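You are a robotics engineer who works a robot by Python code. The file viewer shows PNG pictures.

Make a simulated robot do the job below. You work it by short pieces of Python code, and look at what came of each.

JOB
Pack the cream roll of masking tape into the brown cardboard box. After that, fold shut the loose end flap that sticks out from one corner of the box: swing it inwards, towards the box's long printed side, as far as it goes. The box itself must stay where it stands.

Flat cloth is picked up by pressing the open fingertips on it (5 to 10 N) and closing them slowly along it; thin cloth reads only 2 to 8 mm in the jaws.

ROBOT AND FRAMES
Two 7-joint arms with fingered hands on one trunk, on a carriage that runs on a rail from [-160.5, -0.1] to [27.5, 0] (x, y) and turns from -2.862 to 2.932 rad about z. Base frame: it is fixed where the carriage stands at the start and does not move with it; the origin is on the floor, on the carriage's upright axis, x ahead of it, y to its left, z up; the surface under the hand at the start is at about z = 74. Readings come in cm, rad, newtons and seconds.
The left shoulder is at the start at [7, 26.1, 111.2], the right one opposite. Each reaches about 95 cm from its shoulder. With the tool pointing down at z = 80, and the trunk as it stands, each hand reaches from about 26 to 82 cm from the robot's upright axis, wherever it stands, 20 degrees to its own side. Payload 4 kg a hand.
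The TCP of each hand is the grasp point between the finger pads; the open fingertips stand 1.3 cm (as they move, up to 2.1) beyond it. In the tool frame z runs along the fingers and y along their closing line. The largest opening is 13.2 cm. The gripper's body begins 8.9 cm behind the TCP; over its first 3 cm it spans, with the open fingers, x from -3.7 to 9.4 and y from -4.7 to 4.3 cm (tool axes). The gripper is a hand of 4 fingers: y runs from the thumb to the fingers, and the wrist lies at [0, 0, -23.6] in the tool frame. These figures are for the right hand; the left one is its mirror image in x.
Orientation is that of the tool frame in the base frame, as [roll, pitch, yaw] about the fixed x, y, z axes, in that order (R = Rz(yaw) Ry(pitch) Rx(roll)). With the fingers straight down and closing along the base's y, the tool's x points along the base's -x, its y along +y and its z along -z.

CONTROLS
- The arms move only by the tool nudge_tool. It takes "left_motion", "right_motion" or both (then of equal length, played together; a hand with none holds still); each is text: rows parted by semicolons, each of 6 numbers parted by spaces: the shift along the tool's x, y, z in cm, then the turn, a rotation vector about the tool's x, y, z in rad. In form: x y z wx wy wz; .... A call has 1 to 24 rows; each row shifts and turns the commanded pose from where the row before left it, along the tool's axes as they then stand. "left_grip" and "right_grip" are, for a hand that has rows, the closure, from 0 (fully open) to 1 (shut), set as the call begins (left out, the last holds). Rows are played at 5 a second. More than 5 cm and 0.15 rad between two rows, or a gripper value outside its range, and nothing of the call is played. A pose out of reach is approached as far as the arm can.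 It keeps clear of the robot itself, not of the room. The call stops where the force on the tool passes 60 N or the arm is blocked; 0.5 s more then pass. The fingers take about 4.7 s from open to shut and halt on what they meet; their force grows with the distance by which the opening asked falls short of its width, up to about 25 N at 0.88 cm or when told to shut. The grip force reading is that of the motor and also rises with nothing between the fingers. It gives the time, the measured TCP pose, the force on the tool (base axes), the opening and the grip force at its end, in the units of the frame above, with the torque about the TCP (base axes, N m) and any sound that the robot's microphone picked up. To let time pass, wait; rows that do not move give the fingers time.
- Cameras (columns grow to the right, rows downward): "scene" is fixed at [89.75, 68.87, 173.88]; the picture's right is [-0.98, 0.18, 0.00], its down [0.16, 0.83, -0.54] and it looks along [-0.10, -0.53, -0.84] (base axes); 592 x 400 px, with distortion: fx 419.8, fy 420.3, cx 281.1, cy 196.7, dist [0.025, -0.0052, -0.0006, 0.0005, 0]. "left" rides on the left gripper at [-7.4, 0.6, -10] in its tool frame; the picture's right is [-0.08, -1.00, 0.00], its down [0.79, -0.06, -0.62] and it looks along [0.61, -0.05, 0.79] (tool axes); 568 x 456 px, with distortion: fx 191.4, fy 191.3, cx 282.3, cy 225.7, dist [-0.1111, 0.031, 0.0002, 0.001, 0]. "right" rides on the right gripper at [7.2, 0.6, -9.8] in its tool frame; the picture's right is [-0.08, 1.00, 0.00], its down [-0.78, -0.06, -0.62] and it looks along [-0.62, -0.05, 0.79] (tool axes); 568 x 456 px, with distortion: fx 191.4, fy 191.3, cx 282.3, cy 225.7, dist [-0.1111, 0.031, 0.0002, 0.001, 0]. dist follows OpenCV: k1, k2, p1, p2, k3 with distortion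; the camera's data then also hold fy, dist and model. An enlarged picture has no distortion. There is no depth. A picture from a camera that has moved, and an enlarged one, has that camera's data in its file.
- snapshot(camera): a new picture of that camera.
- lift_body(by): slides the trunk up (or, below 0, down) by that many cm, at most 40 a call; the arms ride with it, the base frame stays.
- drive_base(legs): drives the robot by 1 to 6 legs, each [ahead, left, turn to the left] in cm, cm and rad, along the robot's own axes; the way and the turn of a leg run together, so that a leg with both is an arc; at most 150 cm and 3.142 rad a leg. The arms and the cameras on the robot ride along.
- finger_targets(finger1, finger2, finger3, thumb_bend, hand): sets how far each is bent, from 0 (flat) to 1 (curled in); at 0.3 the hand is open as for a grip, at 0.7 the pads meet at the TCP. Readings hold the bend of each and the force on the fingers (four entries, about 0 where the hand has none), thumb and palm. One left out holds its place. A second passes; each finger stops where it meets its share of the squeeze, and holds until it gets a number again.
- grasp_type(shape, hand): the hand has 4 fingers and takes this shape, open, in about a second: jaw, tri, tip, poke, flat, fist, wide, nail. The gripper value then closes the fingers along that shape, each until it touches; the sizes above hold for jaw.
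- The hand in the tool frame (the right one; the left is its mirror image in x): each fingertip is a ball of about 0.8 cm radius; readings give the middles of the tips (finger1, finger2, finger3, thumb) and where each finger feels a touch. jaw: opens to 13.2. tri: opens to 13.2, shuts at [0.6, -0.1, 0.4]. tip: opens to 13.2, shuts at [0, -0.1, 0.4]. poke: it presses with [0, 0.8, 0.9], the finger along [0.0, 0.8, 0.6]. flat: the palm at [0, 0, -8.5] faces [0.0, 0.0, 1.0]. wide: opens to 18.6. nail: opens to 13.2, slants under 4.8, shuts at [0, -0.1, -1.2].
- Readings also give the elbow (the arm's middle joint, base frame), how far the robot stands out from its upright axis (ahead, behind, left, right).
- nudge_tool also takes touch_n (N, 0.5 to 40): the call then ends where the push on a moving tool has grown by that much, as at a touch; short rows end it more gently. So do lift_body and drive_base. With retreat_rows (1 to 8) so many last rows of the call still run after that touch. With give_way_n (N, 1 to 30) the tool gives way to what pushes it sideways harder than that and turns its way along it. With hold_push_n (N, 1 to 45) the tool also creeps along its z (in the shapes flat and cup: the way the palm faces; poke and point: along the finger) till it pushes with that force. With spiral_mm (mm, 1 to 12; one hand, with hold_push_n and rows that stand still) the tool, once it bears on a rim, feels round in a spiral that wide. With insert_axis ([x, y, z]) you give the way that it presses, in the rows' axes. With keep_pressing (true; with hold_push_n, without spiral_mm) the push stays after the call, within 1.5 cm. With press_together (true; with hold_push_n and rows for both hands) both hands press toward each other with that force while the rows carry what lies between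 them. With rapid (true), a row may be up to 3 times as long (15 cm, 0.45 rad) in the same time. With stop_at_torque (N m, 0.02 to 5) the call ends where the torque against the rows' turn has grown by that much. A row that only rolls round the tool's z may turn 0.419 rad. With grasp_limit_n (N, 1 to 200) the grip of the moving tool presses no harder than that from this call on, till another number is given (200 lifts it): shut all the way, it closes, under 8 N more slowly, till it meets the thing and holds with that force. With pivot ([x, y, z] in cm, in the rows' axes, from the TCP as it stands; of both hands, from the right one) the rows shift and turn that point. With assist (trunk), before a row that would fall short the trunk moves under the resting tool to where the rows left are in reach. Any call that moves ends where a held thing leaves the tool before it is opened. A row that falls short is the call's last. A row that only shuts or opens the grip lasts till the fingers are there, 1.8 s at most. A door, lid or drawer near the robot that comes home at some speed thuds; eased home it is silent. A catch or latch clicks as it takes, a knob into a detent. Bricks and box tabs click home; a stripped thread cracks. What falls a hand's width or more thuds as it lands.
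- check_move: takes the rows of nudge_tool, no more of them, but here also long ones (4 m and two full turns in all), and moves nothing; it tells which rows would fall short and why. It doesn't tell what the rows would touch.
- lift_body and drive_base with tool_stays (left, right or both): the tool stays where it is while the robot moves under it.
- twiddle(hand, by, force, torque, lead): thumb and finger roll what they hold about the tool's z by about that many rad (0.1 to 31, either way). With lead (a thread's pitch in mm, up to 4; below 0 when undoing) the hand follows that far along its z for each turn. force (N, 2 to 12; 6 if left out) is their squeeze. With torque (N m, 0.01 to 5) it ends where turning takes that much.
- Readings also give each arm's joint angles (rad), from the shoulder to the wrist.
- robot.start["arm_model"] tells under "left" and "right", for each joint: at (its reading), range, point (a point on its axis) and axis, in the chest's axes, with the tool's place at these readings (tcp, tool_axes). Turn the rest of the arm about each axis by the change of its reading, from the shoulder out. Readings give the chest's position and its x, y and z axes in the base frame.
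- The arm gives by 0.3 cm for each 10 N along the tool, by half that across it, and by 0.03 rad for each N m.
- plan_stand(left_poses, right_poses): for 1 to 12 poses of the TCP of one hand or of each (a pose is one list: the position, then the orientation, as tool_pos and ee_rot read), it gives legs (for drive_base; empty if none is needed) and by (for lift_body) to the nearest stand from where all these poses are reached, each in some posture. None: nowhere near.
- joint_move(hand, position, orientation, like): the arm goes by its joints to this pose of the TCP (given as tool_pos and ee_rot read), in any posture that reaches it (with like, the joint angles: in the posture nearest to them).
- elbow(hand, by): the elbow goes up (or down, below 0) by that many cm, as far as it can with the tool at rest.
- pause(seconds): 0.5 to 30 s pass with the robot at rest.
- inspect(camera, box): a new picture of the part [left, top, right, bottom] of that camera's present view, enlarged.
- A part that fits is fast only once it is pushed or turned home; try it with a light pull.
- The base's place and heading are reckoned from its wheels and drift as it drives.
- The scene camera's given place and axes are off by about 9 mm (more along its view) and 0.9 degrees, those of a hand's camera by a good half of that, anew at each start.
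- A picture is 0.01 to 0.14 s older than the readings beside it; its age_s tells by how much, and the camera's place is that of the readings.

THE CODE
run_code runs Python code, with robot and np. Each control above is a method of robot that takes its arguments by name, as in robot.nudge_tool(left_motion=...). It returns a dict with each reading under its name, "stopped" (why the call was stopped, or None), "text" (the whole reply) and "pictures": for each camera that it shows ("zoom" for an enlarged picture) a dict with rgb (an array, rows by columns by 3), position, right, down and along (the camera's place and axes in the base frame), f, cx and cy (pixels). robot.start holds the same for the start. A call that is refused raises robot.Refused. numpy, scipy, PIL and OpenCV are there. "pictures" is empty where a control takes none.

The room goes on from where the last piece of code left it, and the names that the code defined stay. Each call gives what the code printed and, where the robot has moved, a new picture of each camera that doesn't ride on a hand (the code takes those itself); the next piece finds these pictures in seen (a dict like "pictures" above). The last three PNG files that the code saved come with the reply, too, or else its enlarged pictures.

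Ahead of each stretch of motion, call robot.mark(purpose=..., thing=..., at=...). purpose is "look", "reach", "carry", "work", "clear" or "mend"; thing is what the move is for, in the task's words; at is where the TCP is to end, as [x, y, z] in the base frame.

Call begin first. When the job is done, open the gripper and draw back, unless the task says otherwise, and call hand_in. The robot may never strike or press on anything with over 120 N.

Request:
begin()

```text
The code runs in /workdir/runs/start0.
time: 0.0
left_tool_pos: [59.74, 30.24, 124.83]
left_ee_rot: [3.141, 0.001, 3.141]
left_ft_force: [-0.5, -0.1, 0.1]
left_torque: [0.0, 0.02, 0.0]
left_grip_width: 13.18
left_finger_force: 0.1
left_shape: jaw
left_bend: [0.3, 0.3, 0.3, 0.3]
left_finger forces: [0.1, 0.1, 0.0, 0.0, 0.1, 0.1]
left_fingertips: [[-2.29, 7.39, 0.53], [-0.07, 7.36, 0.56], [2.33, 7.4, 0.49], [0.09, -7.58, 0.37]]
left_joint angles: [2.311, 0.524, -1.946, 0.833, -1.11, 2.011, -1.283]
left_elbow: [32.6, 42.29, 133.1]
right_tool_pos: [64.58, -17.01, 124.59]
right_ee_rot: [-3.141, -0.001, -3.14]
right_ft_force: [0.6, 0.1, -0.5]
right_torque: [-0.02, 0.0, 0.05]
right_grip_width: 13.19
right_finger_force: 0.1
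right_shape: jaw
right_bend: [0.3, 0.3, 0.3, 0.3]
right_finger forces: [0.1, 0.0, 0.0, 0.0, 0.1, 0.0]
right_fingertips: [[2.23, 7.4, 0.52], [0.06, 7.37, 0.49], [-2.33, 7.37, 0.51], [0.06, -7.46, 0.42]]
right_joint angles: [2.218, 0.14, -2.035, 0.429, -0.979, 2.011, 1.843]
right_elbow: [37.68, -28.23, 132.32]
trunk travel left (down, up): [-58.9, 35.1]
robot x, y, heading: [0.04, -0.21, 0.001]
stands out: [71.3, 181.5, 49.7, 36.1]
chest position: [0.0, -0.04, 111.25]
chest axes: [[1.0, 0.0, 0.0], [0.0, 1.0, 0.0], [0.0, 0.0, 1.0]]
at 0 s; pictures: scene
```

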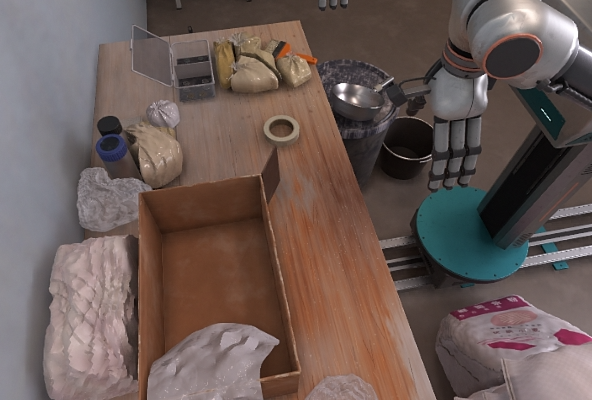

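```python
from PIL import Image
import pickle
print(robot.start.keys())
print(robot.start['arm_model'])
P={}
for c in ['scene','left','right']:
    r=robot.snapshot(camera=c)
    p=r['pictures'][c]
    P[c]=p
    print({k:v for k,v in p.items() if k!='rgb'})
    Image.fromarray(p['rgb']).resize((p['rgb'].shape[1]*2,p['rgb'].shape[0]*2),Image.LANCZOS).save(f'{c}0.png')
```

```text
dict_keys(['stopped', 'text', 'time', 'left_tool_pos', 'left_ee_rot', 'left_ft_force', 'left_torque', 'left_grip_width', 'left_finger_force', 'left_shape', 'left_bend', 'left_finger forces', 'left_fingertips', 'left_joint angles', 'left_elbow', 'right_tool_pos', 'right_ee_rot', 'right_ft_force', 'right_torque', 'right_grip_width', 'right_finger_force', 'right_shape', 'right_bend', 'right_finger forces', 'right_fingertips', 'right_joint angles', 'right_elbow', 'trunk travel left (down, up)', 'robot x, y, heading', 'stands out', 'chest position', 'chest axes', 'pictures', 'arm_model'])
{'left': {'at': [2.31082, 0.52447, -1.94587, 0.83182, -1.11073, 2.00992, -1.28194], 'range': [[-1.15192, 2.96706], [-0.40143, 2.56563], [-2.56563, 2.56563], [0.03491, 2.51327], [-2.86234, 2.86234], [-2.00713, 2.00713], [-3.00197, 3.00197]], 'point': [[7.0, 18.79, 0.0], [7.0, 26.1, 0.0], [14.15, 31.7, 6.52], [32.67, 42.23, 21.88], [42.07, 42.37, 27.64], [59.72, 30.36, 37.2], [59.72, 30.36, 31.7]], 'axis': [[0.0, -1.0, 0.0], [-0.6743, 0.0, 0.7385], [-0.6392, -0.5007, -0.5837], [0.492, 0.3171, -0.8108], [-0.8674, 0.258, -0.4254], [0.285, 0.9585, 0.0002], [-0.0003, -0.0001, 1.0]], 'slides': [False, False, False, False, False, False, False], 'tcp': [59.72, 30.36, 13.57], 'tool_axes': [[-1.0, 0.0002, -0.0003], [0.0002, 1.0, 0.0001], [0.0003, 0.0001, -1.0]]}, 'right': {'at': [2.21831, 0.13928, -2.03453, 0.42987, -0.97861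, 2.00992, 1.84289], 'range': [[-1.15192, 2.96706], [-0.40143, 2.56563], [-2.56563, 2.56563], [0.03491, 2.51327], [-2.86234, 2.86234], [-2.00713, 2.00713], [-3.00197, 3.00197]], 'point': [[7.0, -18.8, 0.0], [7.0, -26.11, 0.0], [15.83, -27.66, 6.68], [37.59, -28.5, 21.37], [46.79, -28.64, 27.45], [64.63, -16.95, 37.01], [64.64, -16.94, 31.51]], 'axis': [[0.0, -1.0, 0.0], [0.6032, 0.0, -0.7976], [0.7899, -0.1389, 0.5973], [-0.4899, 0.4429, 0.7509], [0.8717, 0.2429, 0.4255], [-0.2684, 0.9633, 0.0001], [0.0004, 0.0002, -1.0]], 'slides': [False, False, False, False, False, False, False], 'tcp': [64.64, -16.94, 13.38], 'tool_axes': [[-1.0, 0.0003, -0.0004], [0.0003, 1.0, 0.0002], [0.0004, 0.0002, -1.0]]}}
{'position': array([ 89.75,  68.87, 173.88]), 'right': array([-0.9829,  0.1842,  0.    ]), 'down': array([ 0.1551,  0.8279, -0.539 ]), 'along': array([-0.0993, -0.5297, -0.8423]), 'f': 419.8, 'cx': 281.1, 'cy': 196.7, 'fy': 420.3, 'dist': array([ 0.025 , -0.0052, -0.0006,  0.0005,  0.    ]), 'model': 'radial', 'age_s': 0.021}
{'position': array([ 67.07,  31.06, 134.74]), 'right': array([ 0.0768, -0.997 ,  0.    ]), 'down': array([-0.7857, -0.0605,  0.6156]), 'along': array([-0.6137, -0.0473, -0.7881]), 'f': 191.4, 'cx': 282.3, 'cy': 225.7, 'fy': 191.3, 'dist': array([-0.1111,  0.031 ,  0.0002,  0.001 ,  0.    ]), 'model': 'radial', 'age_s': 0.02}
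{'position': array([ 57.45, -16.33, 134.28]), 'right': array([7.78e-02, 9.97e-01, 3.00e-04]), 'down': array([ 0.785 , -0.0614,  0.6164]), 'along': array([ 0.6146, -0.0478, -0.7874]), 'f': 191.4, 'cx': 282.3, 'cy': 225.7, 'fy': 191.3, 'dist': array([-0.1111,  0.031 ,  0.0002,  0.001 ,  0.    ]), 'model': 'radial', 'age_s': 0.045}
at 0 s; pictures: scene0.png, left0.png, right0.png
```

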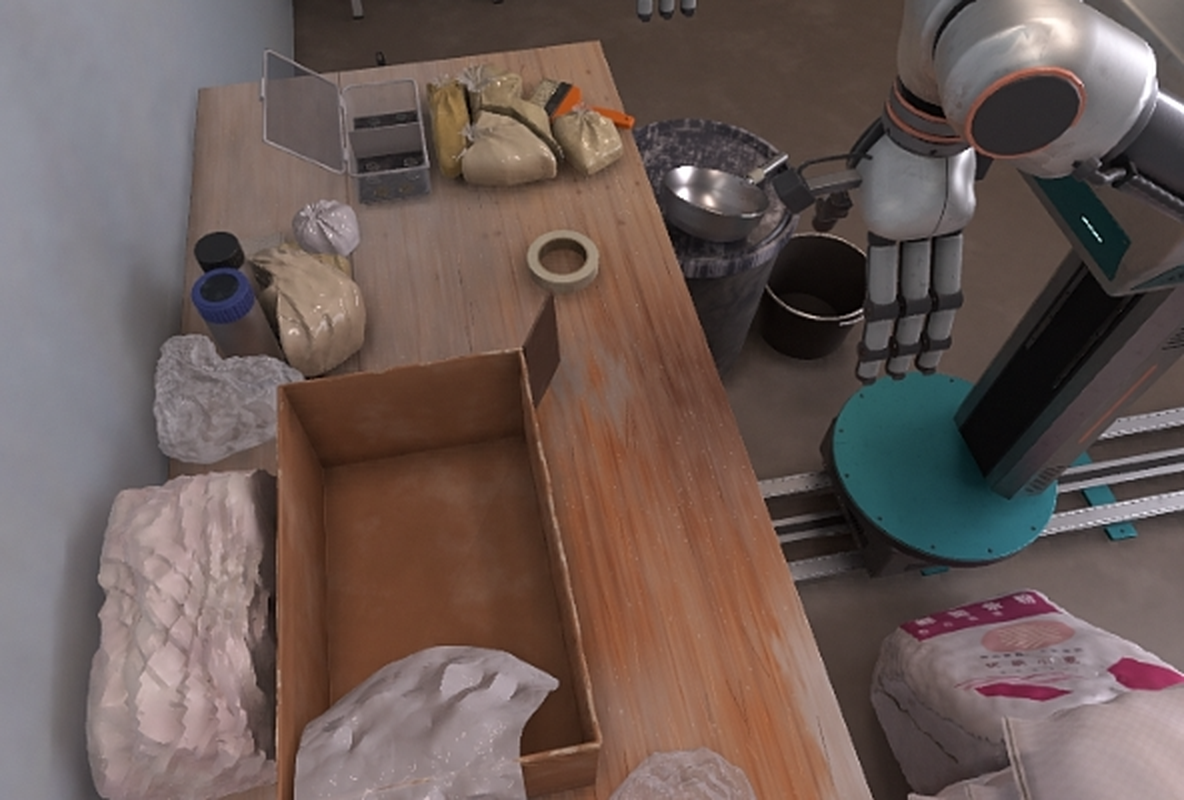

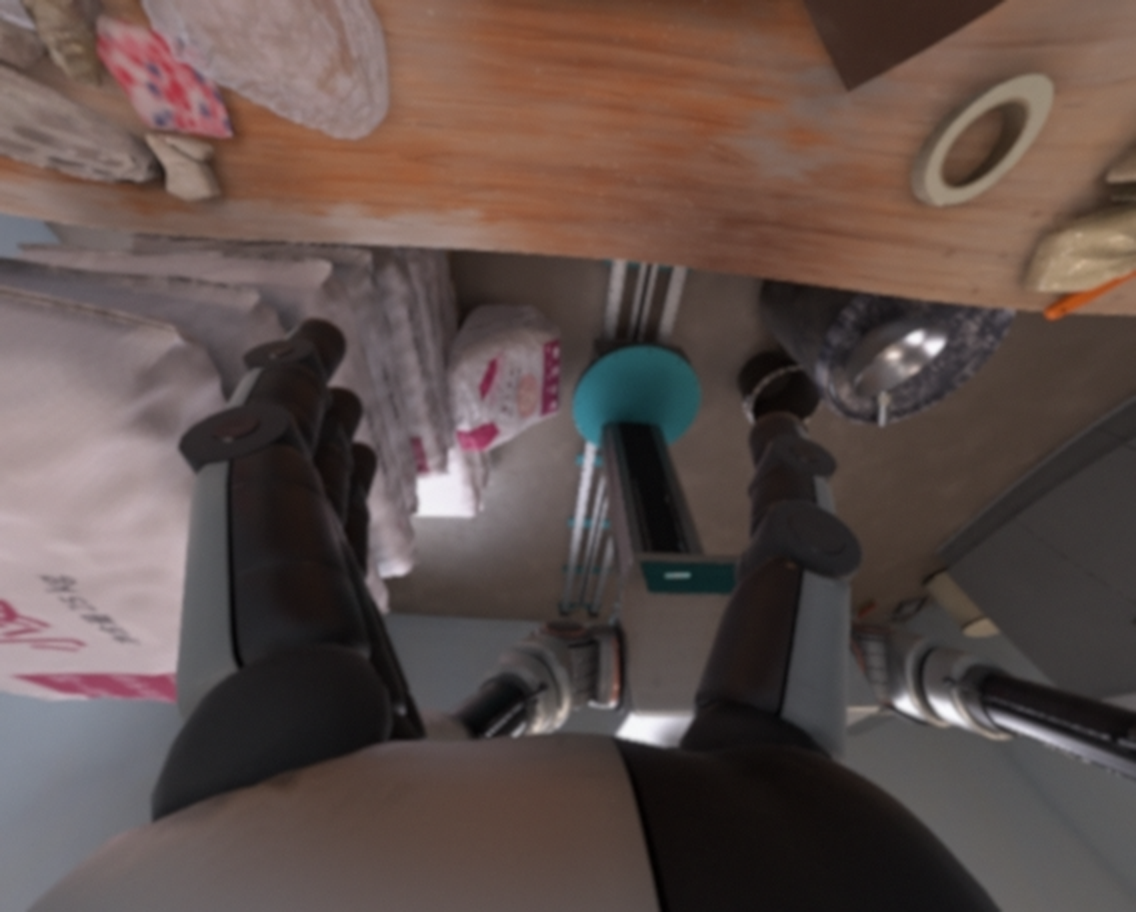

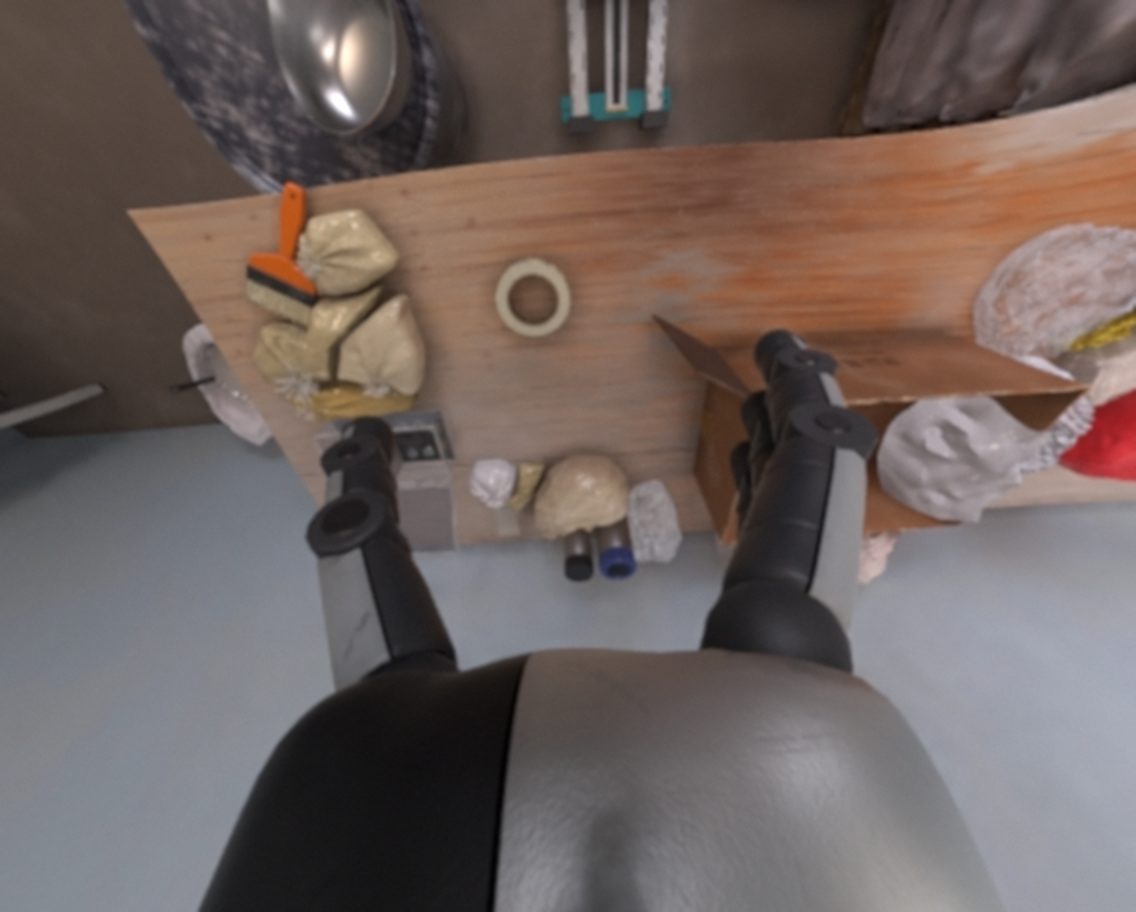

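```python
Z={}
def zoom(name,cam,box):
    r=robot.inspect(camera=cam,box=box)
    p=r['pictures']['zoom']
    Z[name]=p
    Image.fromarray(p['rgb']).save(name+'.png')
    print(name,p['rgb'].shape,{k:v for k,v in p.items() if k!='rgb'})
    return p
zoom('s1','scene',[220,100,340,220])
zoom('r1','right',[230,110,410,240])
zoom('l1','left',[380,0,560,130])
```

```text
s1 (399, 592, 3) {'position': array([ 89.75,  68.87, 173.88]), 'right': array([-0.9829,  0.1842,  0.    ]), 'down': array([ 0.1551,  0.8279, -0.539 ]), 'along': array([-0.0993, -0.5297, -0.8423]), 'f': 1399.0, 'cx': 299.7, 'cy': 321.2, 'age_s': 0.021}
r1 (453, 568, 3) {'position': array([ 57.45, -16.33, 134.28]), 'right': array([7.78e-02, 9.97e-01, 3.00e-04]), 'down': array([ 0.785 , -0.0614,  0.6164]), 'along': array([ 0.6146, -0.0478, -0.7874]), 'f': 562.9, 'cx': 161.8, 'cy': 389.0, 'age_s': 0.045}
l1 (453, 568, 3) {'position': array([ 67.07,  31.06, 134.74]), 'right': array([ 0.0768, -0.997 ,  0.    ]), 'down': array([-0.7857, -0.0605,  0.6156]), 'along': array([-0.6137, -0.0473, -0.7881]), 'f': 557.0, 'cx': -299.9, 'cy': 737.8, 'age_s': 0.02}
at 0 s; pictures: s1.png, r1.png, l1.png
```

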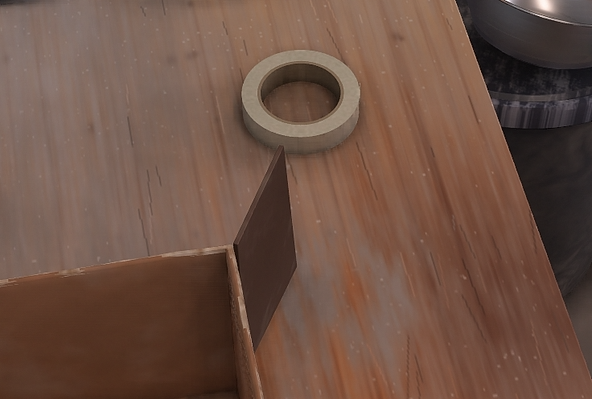

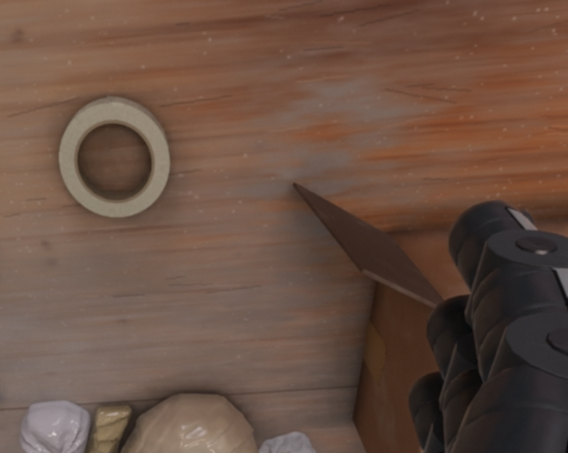

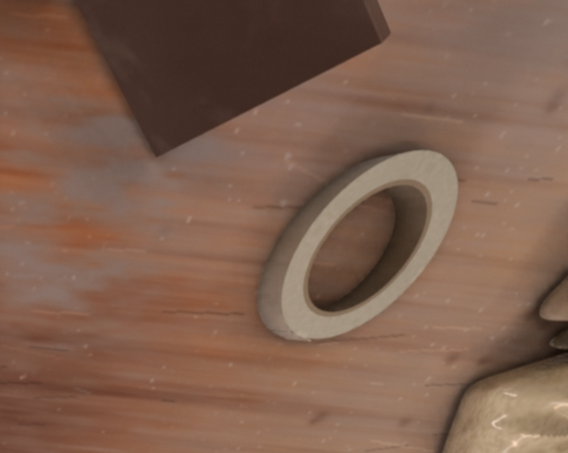

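```python
import cv2
def ray(p,uv):
    u,v=uv
    if 'dist' in p and p.get('dist') is not None:
        K=np.array([[p['f'],0,p['cx']],[0,p.get('fy',p['f']),p['cy']],[0,0,1]])
        x,y=cv2.undistortPointsIter(np.array([[[u,v]]],float),K,np.array(p['dist'],float),None,None,(3,100,1e-9))[0,0]
    else:
        x=(u-p['cx'])/p['f'];y=(v-p['cy'])/p['f']
    d=np.array(p['right'])*x+np.array(p['down'])*y+np.array(p['along'])
    return np.array(p['position'],float),d/np.linalg.norm(d)
def onz(p,uv,z):
    o,d=ray(p,uv);return o+d*(z-o[2])/d[2]
def tri(*obs):
    A=np.zeros((3,3));b=np.zeros(3);R=[]
    for p,uv in obs:
        o,d=ray(p,uv);M=np.eye(3)-np.outer(d,d);A+=M;b+=M@o;R.append((o,M))
    X=np.linalg.solve(A,b)
    return X.round(2),[round(float(np.linalg.norm(M@(X-o))),2) for o,M in R]
def proj(p,X):
    X=np.atleast_2d(np.array(X,float))-np.array(p['position'])
    c=np.stack([X@np.array(p['right']),X@np.array(p['down']),X@np.array(p['along'])],1)
    x=c[:,0]/c[:,2];y=c[:,1]/c[:,2]
    if p.get('dist') is not None:
        k1,k2,p1,p2,k3=p['dist'];r2=x*x+y*y;f=1+k1*r2+k2*r2**2+k3*r2**3
        x,y=x*f+2*p1*x*y+p2*(r2+2*x*x),y*f+p1*(r2+2*y*y)+2*p2*x*y
    return np.stack([x*p['f']+p['cx'],y*p.get('fy',p['f'])+p['cy']],1)
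print('tape top centre',tri((Z['s1'],(301,93)),(Z['r1'],(114.5,161)),(Z['l1'],(370,244))))
print('tape top centre sr',tri((Z['s1'],(301,93)),(Z['r1'],(114.5,161))))
print('tape top centre lr',tri((Z['l1'],(370,244)),(Z['r1'],(114.5,161))))
print('flap top tip',tri((Z['s1'],(281,146)),(Z['r1'],(362,271)),(Z['l1'],(385,38))))
print('flap bottom tip',tri((Z['s1'],(297,266)),(Z['r1'],(294,183)),(Z['l1'],(157,156))))
for uv in [(242,93),(360,93),(301,50),(301,137)]: print(onz(Z['s1'],uv,76.5))
for uv in [(59,161),(170,161),(114,104),(114,217),(77,161),(152,161)]: print(onz(Z['r1'],uv,76.5))
zoom('s2','scene',[120,140,320,400])
zoom('r2','right',[330,140,568,290])
zoom('s3','scene',[240,135,300,210])
```

```text
tape top centre (array([ 74.1 , -22.02,  73.44]), [2.19, 0.66, 1.58])
tape top centre sr (array([ 73.77, -22.11,  71.68]), [1.31, 1.31])
tape top centre lr (array([ 74.57, -22.56,  74.58]), [0.41, 0.41])
flap top tip (array([79.36, -0.92, 91.21]), [1.81, 0.65, 1.23])
flap bottom tip (array([78.12, -3.  , 71.73]), [2.05, 0.79, 1.31])
[ 78.89890687 -17.91991269  76.5       ]
[ 68.19719837 -15.91436309  76.5       ]
[ 72.55505894 -22.20194948  76.5       ]
[ 74.51998422 -11.74442081  76.5       ]
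[ 73.18472529 -27.75134966  76.5       ]
[ 74.04037984 -16.79836739  76.5       ]
[ 68.51413475 -21.65733311  76.5       ]
[ 79.24857633 -23.06277195  76.5       ]
[ 73.32347345 -25.97527525  76.5       ]
[ 73.90161842 -18.57461157  76.5       ]
s2 (399, 592, 3) {'position': array([ 89.75,  68.87, 173.88]), 'right': array([-0.9829,  0.1842,  0.    ]), 'down': array([ 0.1551,  0.8279, -0.539 ]), 'along': array([-0.0993, -0.5297, -0.8423]), 'f': 647.3, 'cx': 389.7, 'cy': 87.2, 'age_s': 0.021}
r2 (453, 568, 3) {'position': array([ 57.45, -16.33, 134.28]), 'right': array([7.78e-02, 9.97e-01, 3.00e-04]), 'down': array([ 0.785 , -0.0614,  0.6164]), 'along': array([ 0.6146, -0.0478, -0.7874]), 'f': 417.1, 'cx': -104.7, 'cy': 252.5, 'age_s': 0.045}
s3 (399, 592, 3) {'position': array([ 89.75,  68.87, 173.88]), 'right': array([-0.9829,  0.1842,  0.    ]), 'down': array([ 0.1551,  0.8279, -0.539 ]), 'along': array([-0.0993, -0.5297, -0.8423]), 'f': 2237.1, 'cx': 355.1, 'cy': 328.2, 'age_s': 0.021}
at 0 s; pictures: s2.png, r2.png, s3.png
```

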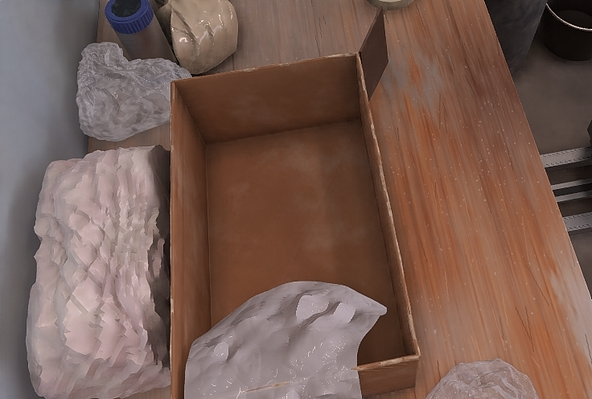

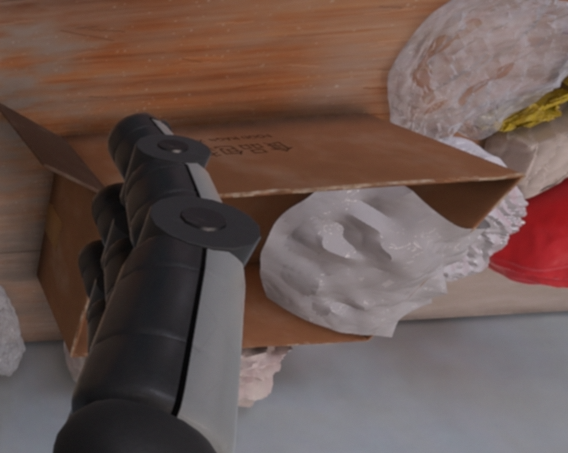

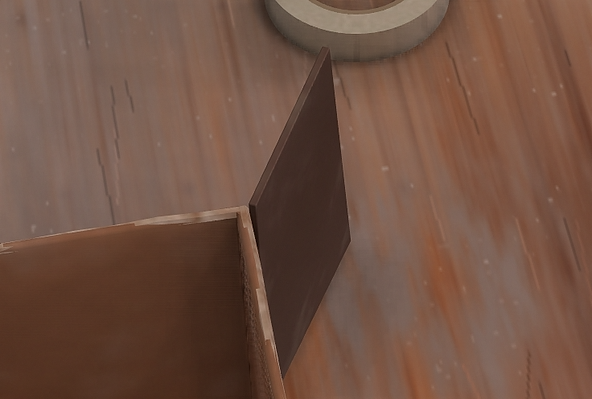

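```python
from scipy.spatial.transform import Rotation as Rot
def Rm(rpy): return Rot.from_euler('xyz',rpy).as_matrix()
S=robot.start
def tips(r,h): return np.array(r[h+'_tool_pos'])+np.array(r[h+'_fingertips'])@Rm(r[h+'_ee_rot']).T
a=zoom('s4','scene',[410,150,500,205]); print(proj(a,tips(S,'left')))
b=zoom('s5','scene',[270,0,370,66]); print(proj(b,tips(S,'right')))
c=zoom('r3','right',[55,80,235,230])
```

```text
s4 (399, 592, 3) {'position': array([ 89.75,  68.87, 173.88]), 'right': array([-0.9829,  0.1842,  0.    ]), 'down': array([ 0.1551,  0.8279, -0.539 ]), 'along': array([-0.0993, -0.5297, -0.8423]), 'f': 2796.6, 'cx': -856.2, 'cy': 326.5, 'age_s': 0.021}
[[ 127.96582627  168.79539039]
 [ 223.02397823  153.47775403]
 [ 327.88091072  136.8936613 ]
 [  -3.11823392 -332.6658139 ]]
s5 (399, 592, 3) {'position': array([ 89.75,  68.87, 173.88]), 'right': array([-0.9829,  0.1842,  0.    ]), 'down': array([ 0.1551,  0.8279, -0.539 ]), 'along': array([-0.0993, -0.5297, -0.8423]), 'f': 2495.3, 'cx': 65.7, 'cy': 1166.4, 'age_s': 0.021}
[[ 426.94931242  -59.66299079]
 [ 365.88303061  -54.17776   ]
 [ 298.36122626  -46.09192308]
 [ 267.68926339 -280.46792989]]
r3 (453, 568, 3) {'position': array([ 57.45, -16.33, 134.28]), 'right': array([7.78e-02, 9.97e-01, 3.00e-04]), 'down': array([ 0.785 , -0.0614,  0.6164]), 'along': array([ 0.6146, -0.0478, -0.7874]), 'f': 522.9, 'cx': 695.5, 'cy': 440.2, 'age_s': 0.045}
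at 0 s; pictures: s4.png, s5.png, r3.png
```

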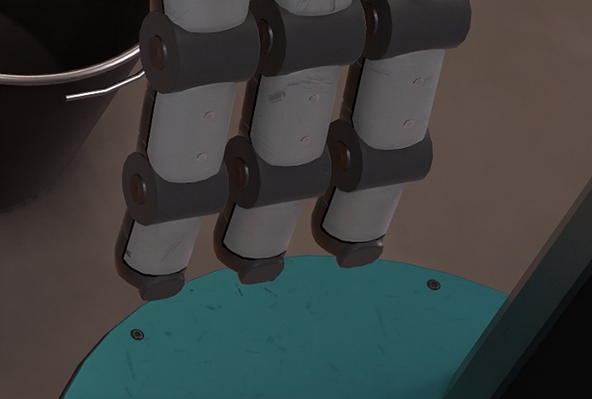

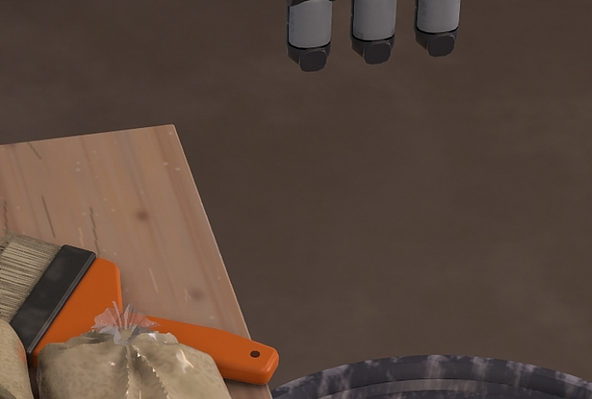

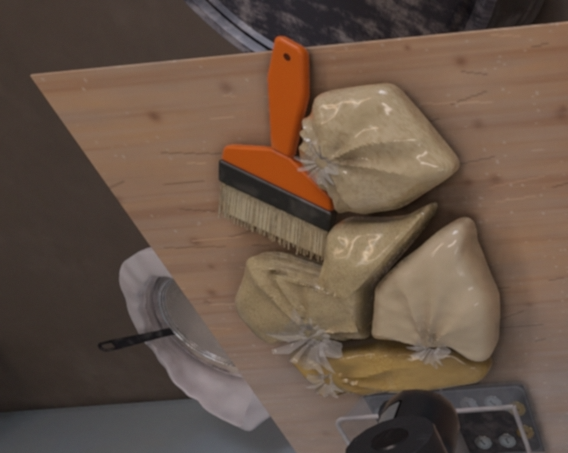

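```python
from scipy.optimize import least_squares
CAM={'s':0,'l':1,'r':2}
def corr(p,c):
    # c: 3 shift (camera axes), 3 rot (camera axes)
    A=np.stack([p['right'],p['down'],p['along']],1)
    U,_,Vt=np.linalg.svd(A);A=U@Vt
    B=A@Rot.from_rotvec(c[3:]).as_matrix()
    q=dict(p);q['position']=np.array(p['position'])+A@c[:3];q['right'],q['down'],q['along']=B.T
    return q
tl=tips(S,'left');trr=tips(S,'right')
known=[('s4',(152,272),tl[0],8),('s4',(252,256),tl[1],8),('s4',(350,240),tl[2],8),
       ('s5',(435,35),trr[0],6),('s5',(372,43),trr[1],6),('s5',(308,50),trr[2],6)]
pts={'tcorner':([('s5',(174,124)),('r3',(31,75))],True),
 'brush':([('s5',(255,354)),('r3',(287,57))],False),
 'k1':([('s5',(141,215)),('r3',(154,117))],True),
 'k2':([('s5',(195,294)),('r3',(243,86))],True),
 'k3':([('s1',(398,37)),('r1',(17,36)),('l1',(320,417))],True),
 'tape':([('s1',(301,92)),('r1',(114.5,161)),('l1',(369,248))],False),
 'ftop':([('s1',(281,146)),('r1',(362,271)),('l1',(385,38))],False),
 'fbot':([('s1',(297,266)),('r1',(294,183)),('l1',(157,156))],False),
 'bNL':([('s2',(419,357)),('r2',(523,176))],False),
}
def BA(pts,known,x0=None,verbose=True):
    names=list(pts)
    X0=np.concatenate([tri(*[(Z[n],uv) for n,uv in pts[k][0]])[0] for k in names])
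    def res(x):
        C=x[:18].reshape(3,6);zt=x[18];X=x[19:].reshape(-1,3);r=[]
        r+=list(C[0]/np.array([.7,.7,1.2,.013,.013,.013]))
        for i in (1,2): r+=list(C[i]/np.array([.35,.35,.5,.007,.007,.007]))
        r.append((zt-74)/0.5)
        cz={}
        def g(n):
            if n not in cz: cz[n]=corr(Z[n],C[CAM[n[0]]])
            return cz[n]
        for n,uv,Y,s in known: r+=list((proj(g(n),Y)[0]-uv)/s)
        for k,Y in zip(names,X):
            for n,uv in pts[k][0]: r+=list((proj(g(n),Y)[0]-uv)/1.5)
            if pts[k][1]: r.append((Y[2]-zt)/0.1)
        return np.array(r)
    s=least_squares(res,np.concatenate([np.zeros(18),[74],X0]),loss='soft_l1',f_scale=2)
    C=s.x[:18].reshape(3,6)
    if verbose:
        print(C.round(3),s.x[18],s.cost)
        for k,Y in zip(names,s.x[19:].reshape(-1,3)):
            print(k,Y.round(2),[(n,(proj(corr(Z[n],C[CAM[n[0]]]),Y)[0]-uv).round(1).tolist()) for n,uv in pts[k][0]])
    return C,s.x[18],dict(zip(names,s.x[19:].reshape(-1,3)))
C,ZT,XP=BA(pts,known)
def cz(n): return corr(Z[n],C[CAM[n[0]]])
zt=XP['ftop'][2]
print('hinge top',onz(cz('s3'),(252,204),zt),'tip',onz(cz('s3'),(325,47),zt))
for z in (zt,XP['bNL'][2]):
    print('box NR',onz(cz('s3'),(247,207),z),'FR',onz(cz('s2'),(171,81),z),'NL',onz(cz('s2'),(419,357),z))
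print('floor',onz(cz('s2'),(207,143),74.5),onz(cz('s2'),(361,119),74.5))
```

```text
[[-0.158 -1.55  -0.561  0.015 -0.009  0.012]
 [ 0.391  0.261  0.191 -0.007  0.003  0.005]
 [-0.03   0.145 -0.856 -0.     0.005  0.003]] 74.13565523876767 27.247004886683058
tcorner [ 55.46 -79.08  74.12] [('s5', [-0.4, -1.1]), ('r3', [1.0, -1.0])]
brush [ 56.02 -53.45  75.34] [('s5', [-0.7, -0.3]), ('r3', [0.4, -0.9])]
k1 [ 59.63 -69.94  74.12] [('s5', [-0.2, -0.9]), ('r3', [0.9, -0.6])]
k2 [ 58.05 -60.59  74.2 ] [('s5', [0.9, 6.3]), ('r3', [-8.0, 2.7])]
k3 [ 62.3  -29.67  74.11] [('s1', [0.4, -0.6]), ('r1', [0.8, -1.3]), ('l1', [0.7, -1.1])]
tape [ 73.68 -22.05  76.64] [('s1', [-0.2, -0.5]), ('r1', [-0.2, 2.8]), ('l1', [-0.8, 0.9])]
ftop [78.89 -1.51 93.33] [('s1', [1.0, 1.0]), ('r1', [-0.3, 0.6]), ('l1', [0.3, 0.1])]
fbot [77.67 -3.5  74.71] [('s1', [-0.4, 0.1]), ('r1', [0.2, -0.1]), ('l1', [0.1, 0.2])]
bNL [84.55 52.79 93.07] [('s2', [-1.1, -0.2]), ('r2', [0.3, -0.8])]
hinge top [83.90756867  6.8484145  93.33299376] tip [78.94301643 -1.6892056  93.33299376]
box NR [84.1588966   6.97087792 93.33299376] FR [113.27444423   6.67331024  93.33299376] NL [84.44353056 52.87609369 93.33299376]
box NR [84.14124793  6.77765858 93.07321954] FR [113.34919608   6.47914654  93.07321954] NL [84.4267852  52.82855821 93.07321954]
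floor [112.47418497   7.38667282  74.5       ] [84.87354686  7.90049749 74.5       ]
at 0 s; pictures: none, as the robot has not moved
```

```python
del pts['k2']
C,ZT,XP=BA(pts,known)
zt=XP['ftop'][2]
print('hinge top',onz(cz('s3'),(252,204),zt),'tip',onz(cz('s3'),(325,47),zt))
print('hinge bottom',onz(cz('r1'),(388,232),74.7), 'box corner bottom', onz(cz('r1'),(377,282),74.1),onz(cz('r1'),(353,420),74.1))
print('lower edge',onz(cz('s3'),(350,241),74.7),onz(cz('s3'),(284,377),74.7),onz(cz('l1'),(74,0),74.7))
for uv in [(242,93),(360,93),(301,50),(301,137)]: print(onz(cz('s1'),uv,76.6))
for uv in [(59,161),(170,161),(114,104),(114,217),(77,161),(152,161)]: print(onz(cz('r1'),uv,76.6))
zoom('r4','right',[320,148,392,206]);
zoom('l2','left',[390,0,510,70]);
zoom('s6','scene',[140,300,310,400]);
```

```text
[[-0.146 -1.44  -0.473  0.017 -0.009  0.011]
 [ 0.412  0.268  0.226 -0.007  0.003  0.006]
 [ 0.033  0.112 -0.849  0.     0.004  0.002]] 74.07673356484031 11.232831375227791
tcorner [ 55.43 -79.25  74.08] [('s5', [-0.3, -0.0]), ('r3', [0.1, -0.4])]
brush [ 56.02 -53.38  75.51] [('s5', [-0.2, -0.1]), ('r3', [0.1, -0.3])]
k1 [ 59.6  -70.09  74.08] [('s5', [-0.1, 0.0]), ('r3', [-0.0, -0.1])]
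k3 [ 62.26 -29.72  74.07] [('s1', [0.4, 0.1]), ('r1', [0.1, -1.2]), ('l1', [0.6, -1.2])]
tape [ 73.63 -22.04  76.7 ] [('s1', [0.0, -0.2]), ('r1', [-0.3, 3.0]), ('l1', [-0.6, 0.9])]
ftop [78.84 -1.52 93.36] [('s1', [1.1, 1.0]), ('r1', [-0.4, 0.8]), ('l1', [0.3, 0.1])]
fbot [77.61 -3.51 74.76] [('s1', [-0.4, 0.2]), ('r1', [0.2, 0.0]), ('l1', [0.2, 0.3])]
bNL [84.5  52.73 93.02] [('s2', [-1.4, -0.2]), ('r2', [0.4, -1.0])]
hinge top [83.86264259  6.85170149 93.35796954] tip [78.90748936 -1.6952115  93.35796954]
hinge bottom [83.9238843   7.35122417 74.7       ] box corner bottom [90.43962767  7.33252389 74.1       ] [112.4731239    7.35578599  74.1       ]
lower edge [77.62735063 -3.50208537 74.7       ] [82.72909238  4.54659642 74.7       ] [84.24402033  6.34110874 74.7       ]
[ 79.12616705 -23.09749729  76.6       ]
[ 68.17297532 -20.8598403   76.6       ]
[ 72.58565289 -27.48759365  76.6       ]
[ 74.68104797 -16.59495746  76.6       ]
[ 72.94057596 -27.51175683  76.6       ]
[ 73.81330473 -16.44736454  76.6       ]
[ 68.22395247 -21.36118081  76.6       ]
[ 79.07255796 -22.77465497  76.6       ]
[ 73.08198689 -25.71895923  76.6       ]
[ 73.67166842 -18.24301941  76.6       ]
r4 (453, 568, 3) {'position': array([ 57.45, -16.33, 134.28]), 'right': array([7.78e-02, 9.97e-01, 3.00e-04]), 'down': array([ 0.785 , -0.0614,  0.6164]), 'along': array([ 0.6146, -0.0478, -0.7874]), 'f': 1397.3, 'cx': -275.5, 'cy': 597.8, 'age_s': 0.045}
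l2 (453, 568, 3) {'position': array([ 67.07,  31.06, 134.74]), 'right': array([ 0.0768, -0.997 ,  0.    ]), 'down': array([-0.7857, -0.0605,  0.6156]), 'along': array([-0.6137, -0.0473, -0.7881]), 'f': 835.6, 'cx': -514.1, 'cy': 1143.4, 'age_s': 0.02}
s6 (399, 592, 3) {'position': array([ 89.75,  68.87, 173.88]), 'right': array([-0.9829,  0.1842,  0.    ]), 'down': array([ 0.1551,  0.8279, -0.539 ]), 'along': array([-0.0993, -0.5297, -0.8423]), 'f': 1466.1, 'cx': 491.2, 'cy': -327.2, 'age_s': 0.021}
at 0 s; pictures: r4.png, l2.png, s6.png
```

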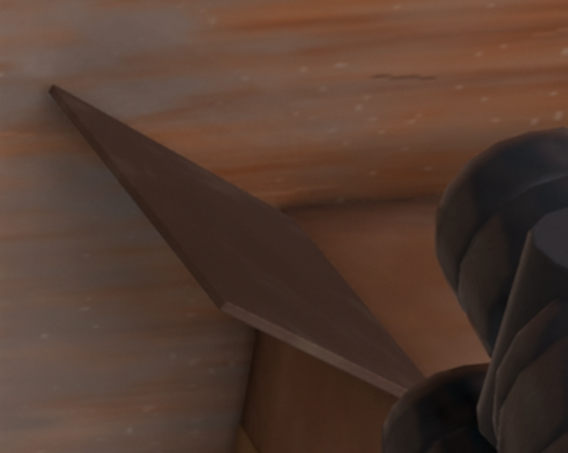

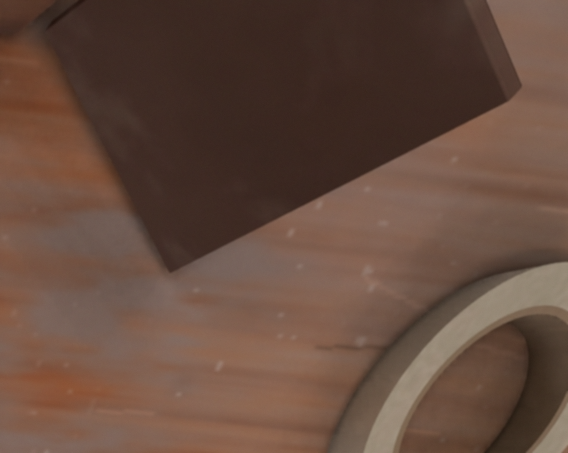

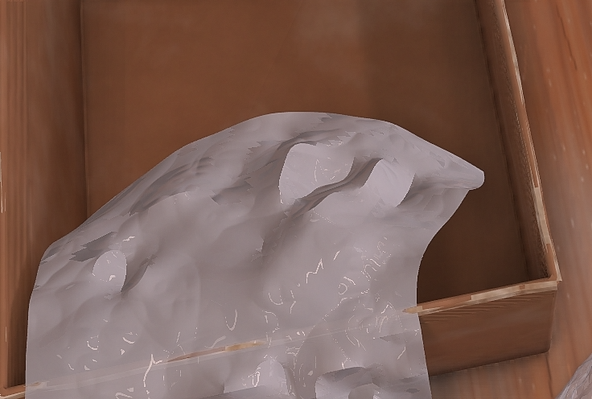

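```python
def Rdown(yaw): return Rm([np.pi,0,np.pi+yaw])
def rows_from(p0,R0,poses):
    out=[];p=np.array(p0,float);R=R0
    for q,Q in poses:
        d=R.T@(np.array(q)-p);w=Rot.from_matrix(R.T@Q).as_rotvec()
        out.append(np.r_[d,w]);p=np.array(q,float);R=Q
    return np.array(out)
def txt(rows): return '; '.join(' '.join(f'{v:.4f}' for v in r) for r in rows)
def pose(r,h='right'): return np.array(r[h+'_tool_pos'],float),Rm(r[h+'_ee_rot'])
p0,R0=pose(S)
print(robot.check_move(right_motion=txt(rows_from(p0,R0,[([73.5,-22,88],Rdown(0)),([73.5,-22,76.2],Rdown(0)),([70,-22,100],Rdown(0))])))['text'])
for yaw in (0,0.55):
    r=robot.plan_stand(right_poses=[[96,21,76.5,np.pi,0,np.pi+yaw],[96,21,100,np.pi,0,np.pi+yaw]])
    print(r['text'])
print('bag tip',tri((cz('s6'),(484,180)),(cz('r2'),(318,192))))
print('bag edge',[onz(cz('s6'),uv,z).round(1) for uv in [(290,112),(484,180),(45,250)] for z in (85,93,100)])
# thumb joints in the tool frame
pr=corr(P['right'],C[2])
def tool_on_x(p,uv,x,p0,R0):
    o,d=ray(p,uv);o=R0.T@(o-p0);d=R0.T@d
    return (o+d*(x-o[0])/d[0]).round(2)
for uv,x in [((185,217),0),((172,226),1.05),((172,262),1.05),((403,180),3.35),((416,212),3.35),((390,175),2.3)]:
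    print(tool_on_x(P['right'],uv,x,p0,R0))
zoom('l3','left',[0,90,330,360]);zoom('s7','scene',[380,170,592,400]);zoom('r5','right',[130,195,260,340]);
```

```text
every row is in reach
right fingertips at the last pose, as now bent (base frame): [[67.8, -14.5, 99.5], [70.1, -14.5, 99.5], [72.4, -14.5, 99.5], [70.1, -29.4, 99.6]]
legs: [[22.43, 0.02, 0.0], [0.0, 0.0, 1.047]]
by: 0.0
legs: [[22.43, 0.02, 0.0], [0.0, 0.0, 1.047]]
by: 0.0
bag tip (array([89.15, 42.97, 82.93]), [2.62, 2.62])
bag edge [array([97.9, 38.4, 85. ]), array([97.1, 41. , 93. ]), array([ 96.5,  43.3, 100. ]), array([86.9, 44.7, 85. ]), array([87.1, 46.8, 93. ]), array([ 87.4,  48.6, 100. ]), array([112.9,  43.7,  85. ]), array([110.9,  45.9,  93. ]), array([109.1,  47.8, 100. ])]
[ 0.   -6.86  1.17]
[ 1.05 -6.22 -1.27]
[ 1.05 -4.88 -4.08]
[ 3.35  5.72 -2.12]
[ 3.35  4.93 -4.55]
[2.3  6.7  0.71]
l3 (453, 568, 3) {'position': array([ 67.07,  31.06, 134.74]), 'right': array([ 0.0768, -0.997 ,  0.    ]), 'down': array([-0.7857, -0.0605,  0.6156]), 'along': array([-0.6137, -0.0473, -0.7881]), 'f': 294.2, 'cx': 482.0, 'cy': 227.9, 'age_s': 0.02}
s7 (399, 592, 3) {'position': array([ 89.75,  68.87, 173.88]), 'right': array([-0.9829,  0.1842,  0.    ]), 'down': array([ 0.1551,  0.8279, -0.539 ]), 'along': array([-0.0993, -0.5297, -0.8423]), 'f': 733.2, 'cx': 53.2, 'cy': 46.3, 'age_s': 0.021}
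r5 (453, 568, 3) {'position': array([ 57.45, -16.33, 134.28]), 'right': array([7.78e-02, 9.97e-01, 3.00e-04]), 'down': array([ 0.785 , -0.0614,  0.6164]), 'along': array([ 0.6146, -0.0478, -0.7874]), 'f': 546.9, 'cx': 555.4, 'cy': 94.0, 'age_s': 0.045}
at 0 s; pictures: scene, l3.png, s7.png, r5.png
```

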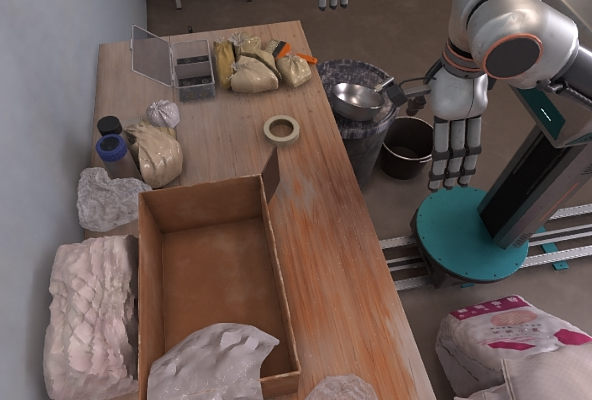

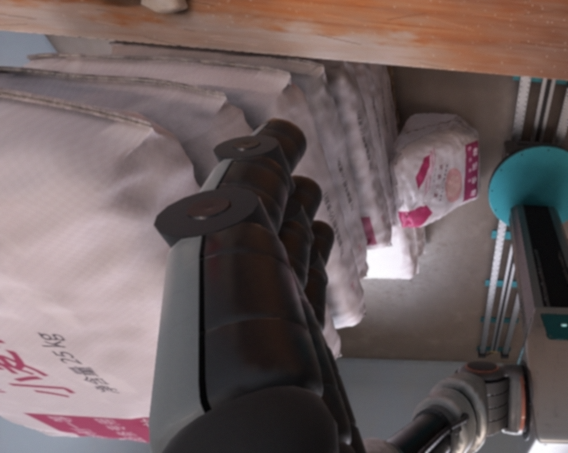

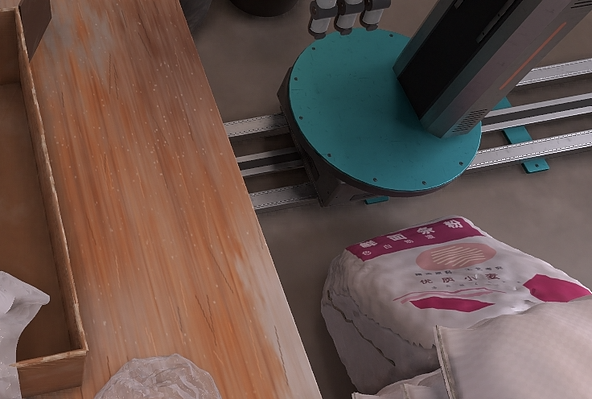

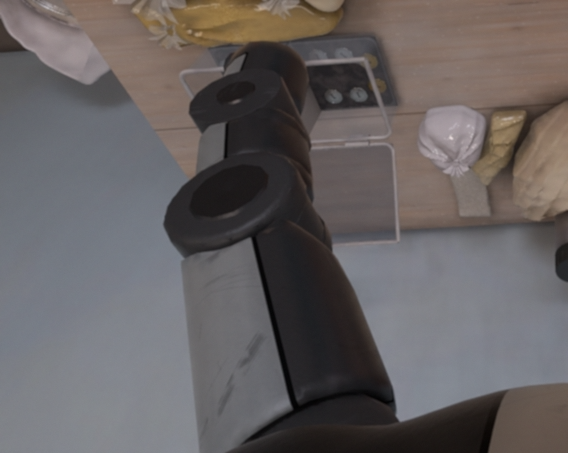

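```python
pl=corr(P['left'],C[1]);ps=corr(P['scene'],C[0])
pL,RL=pose(S,'left')
print('sack',tri((cz('s7'),(438,327)),(cz('l3'),(155,128))))
for a,b in [((140,188),(250,148)),((158,50),(211,211))]:
    X,e=tri((cz('s4'),a),(cz('l3'),b));print(RL.T@(X-pL),e)
print(proj(Z['r5'],tips(S,'right')),proj(cz('r5'),tips(S,'right')))
print(proj(Z['l3'],tips(S,'left')),proj(cz('l3'),tips(S,'left')))
zoom('s8','scene',[380,50,520,200]);
zoom('r6','right',[350,155,460,340]);
```

```text
sack (array([ 55.01,  59.39, 108.01]), [0.11, 0.11])
[-3.05786123  6.71289983 -1.83296496] [0.04, 0.04]
[-3.17177048  5.53486779 -5.04355138] [0.06, 0.06]
[[916.11641093 -52.37905342]
 [883.23712295  41.84097948]
 [854.87756969 122.87879027]
 [229.45951277  86.66659605]] [[884.67384317 -47.4070291 ]
 [857.16403717  39.89326759]
 [833.15257919 116.17301418]
 [245.55765966  83.33775704]]
[[296.52599164 151.31098972]
 [313.95019561 200.88107411]
 [326.39681442 244.66459525]
 [657.82370454 228.12807978]] [[279.15726091 141.22861126]
 [299.2669108  192.88438954]
 [313.78644217 238.15293051]
 [650.26006212 219.05015117]]
s8 (399, 592, 3) {'position': array([ 89.75,  68.87, 173.88]), 'right': array([-0.9829,  0.1842,  0.    ]), 'down': array([ 0.1551,  0.8279, -0.539 ]), 'along': array([-0.0993, -0.5297, -0.8423]), 'f': 1123.0, 'cx': -152.8, 'cy': 389.9, 'age_s': 0.021}
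r6 (453, 568, 3) {'position': array([ 57.45, -16.33, 134.28]), 'right': array([7.78e-02, 9.97e-01, 3.00e-04]), 'down': array([ 0.785 , -0.0614,  0.6164]), 'along': array([ 0.6146, -0.0478, -0.7874]), 'f': 425.5, 'cx': -10.2, 'cy': 172.3, 'age_s': 0.045}
at 0 s; pictures: s8.png, r6.png
```

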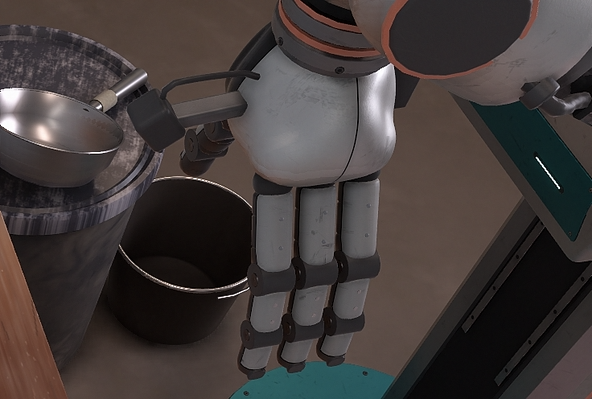

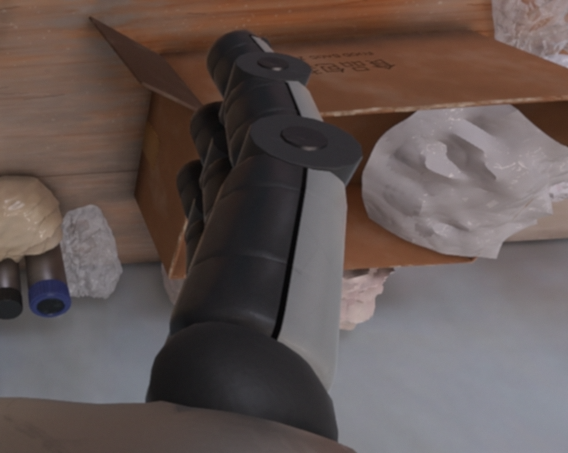

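```python
from scipy.spatial.transform import Slerp
from scipy.special import comb
def bez(ctrl,n=400):
    ctrl=np.array(ctrl,float);m=len(ctrl)-1;t=np.linspace(0,1,n)[:,None]
    return sum(comb(m,i)*t**i*(1-t)**(m-i)*ctrl[i] for i in range(m+1))
def prof(n,a=0.3,b=0.3):
    t=(np.arange(n)+.5)/n;v=np.ones(n)
    if a: v=np.minimum(v,np.sin(np.minimum(t/a,1)*np.pi/2))
    if b: v=np.minimum(v,np.sin(np.minimum((1-t)/b,1)*np.pi/2))
    return np.cumsum(v)/v.sum()
def along(curve,R0,R1,n,a=.3,b=.3,rs=(0,1)):
    L=np.r_[0,np.cumsum(np.linalg.norm(np.diff(curve,axis=0),axis=1))];s=prof(n,a,b)
    sl=Slerp([0,1],Rot.from_matrix([R0,R1]))
    return [(np.array([np.interp(x*L[-1],L,curve[:,k]) for k in range(3)]),sl(np.clip((x-rs[0])/(rs[1]-rs[0]),0,1)).as_matrix()) for x in s]
def show(r,h='right'):
    print('stopped',r['stopped'],'t',r['time'])
    for k in ['tool_pos','ee_rot','ft_force','torque','grip_width','finger_force','finger forces','fingertips','joint angles','elbow']: print(' ',k,r.get(h+'_'+k))
    print(' ',r.get('robot x, y, heading'),r.get('chest position'),[ (k,v) for k,v in r.items() if k not in S and k!='pictures'])
def go(poses,h='right',**kw):
    global last
    p,R=pose(last,h);rows=rows_from(p,R,poses)
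    last=robot.nudge_tool(**{h+'_motion':txt(rows)},**kw);return last
def snap(name,cam,scale=2):
    p=robot.snapshot(camera=cam)['pictures'][cam];Z[name]=p
    Image.fromarray(p['rgb']).resize((p['rgb'].shape[1]*scale,p['rgb'].shape[0]*scale),Image.LANCZOS).save(name+'.png');return p
last=S
p0,R0=pose(last)
tgt=[73.5,-22.0,84]
robot.mark(purpose='reach',thing='cream roll of masking tape',at=[73.5,-22.0,76.2])
go(along(bez([p0,[70,-20,114],[73.5,-22,100],tgt]),R0,Rdown(0),12))
show(last)
snap('r7','right');
```

```text
stopped None t 2.8
  tool_pos [73.44, -21.83, 84.01]
  ee_rot [-3.141, -0.001, -3.14]
  ft_force [0.4, 0.1, -0.3]
  torque [0.0, 0.0, 0.02]
  grip_width 13.19
  finger_force 0.1
  finger forces [0.0, 0.1, 0.0, 0.1, 0.0, 0.0]
  fingertips [[2.23, 7.4, 0.52], [0.06, 7.37, 0.49], [-2.33, 7.37, 0.51], [0.06, -7.46, 0.42]]
  joint angles [1.672, 0.302, -2.098, 0.665, -1.11, 1.353, 1.859]
  elbow [43.54, -34.57, 113.4]
  [0.04, -0.21, 0.001] [0.01, -0.08, 111.26] [("right joints allow a turn about the tool's z of", [1.222, -4.887])]
at 3 s; pictures: scene, r7.png
```

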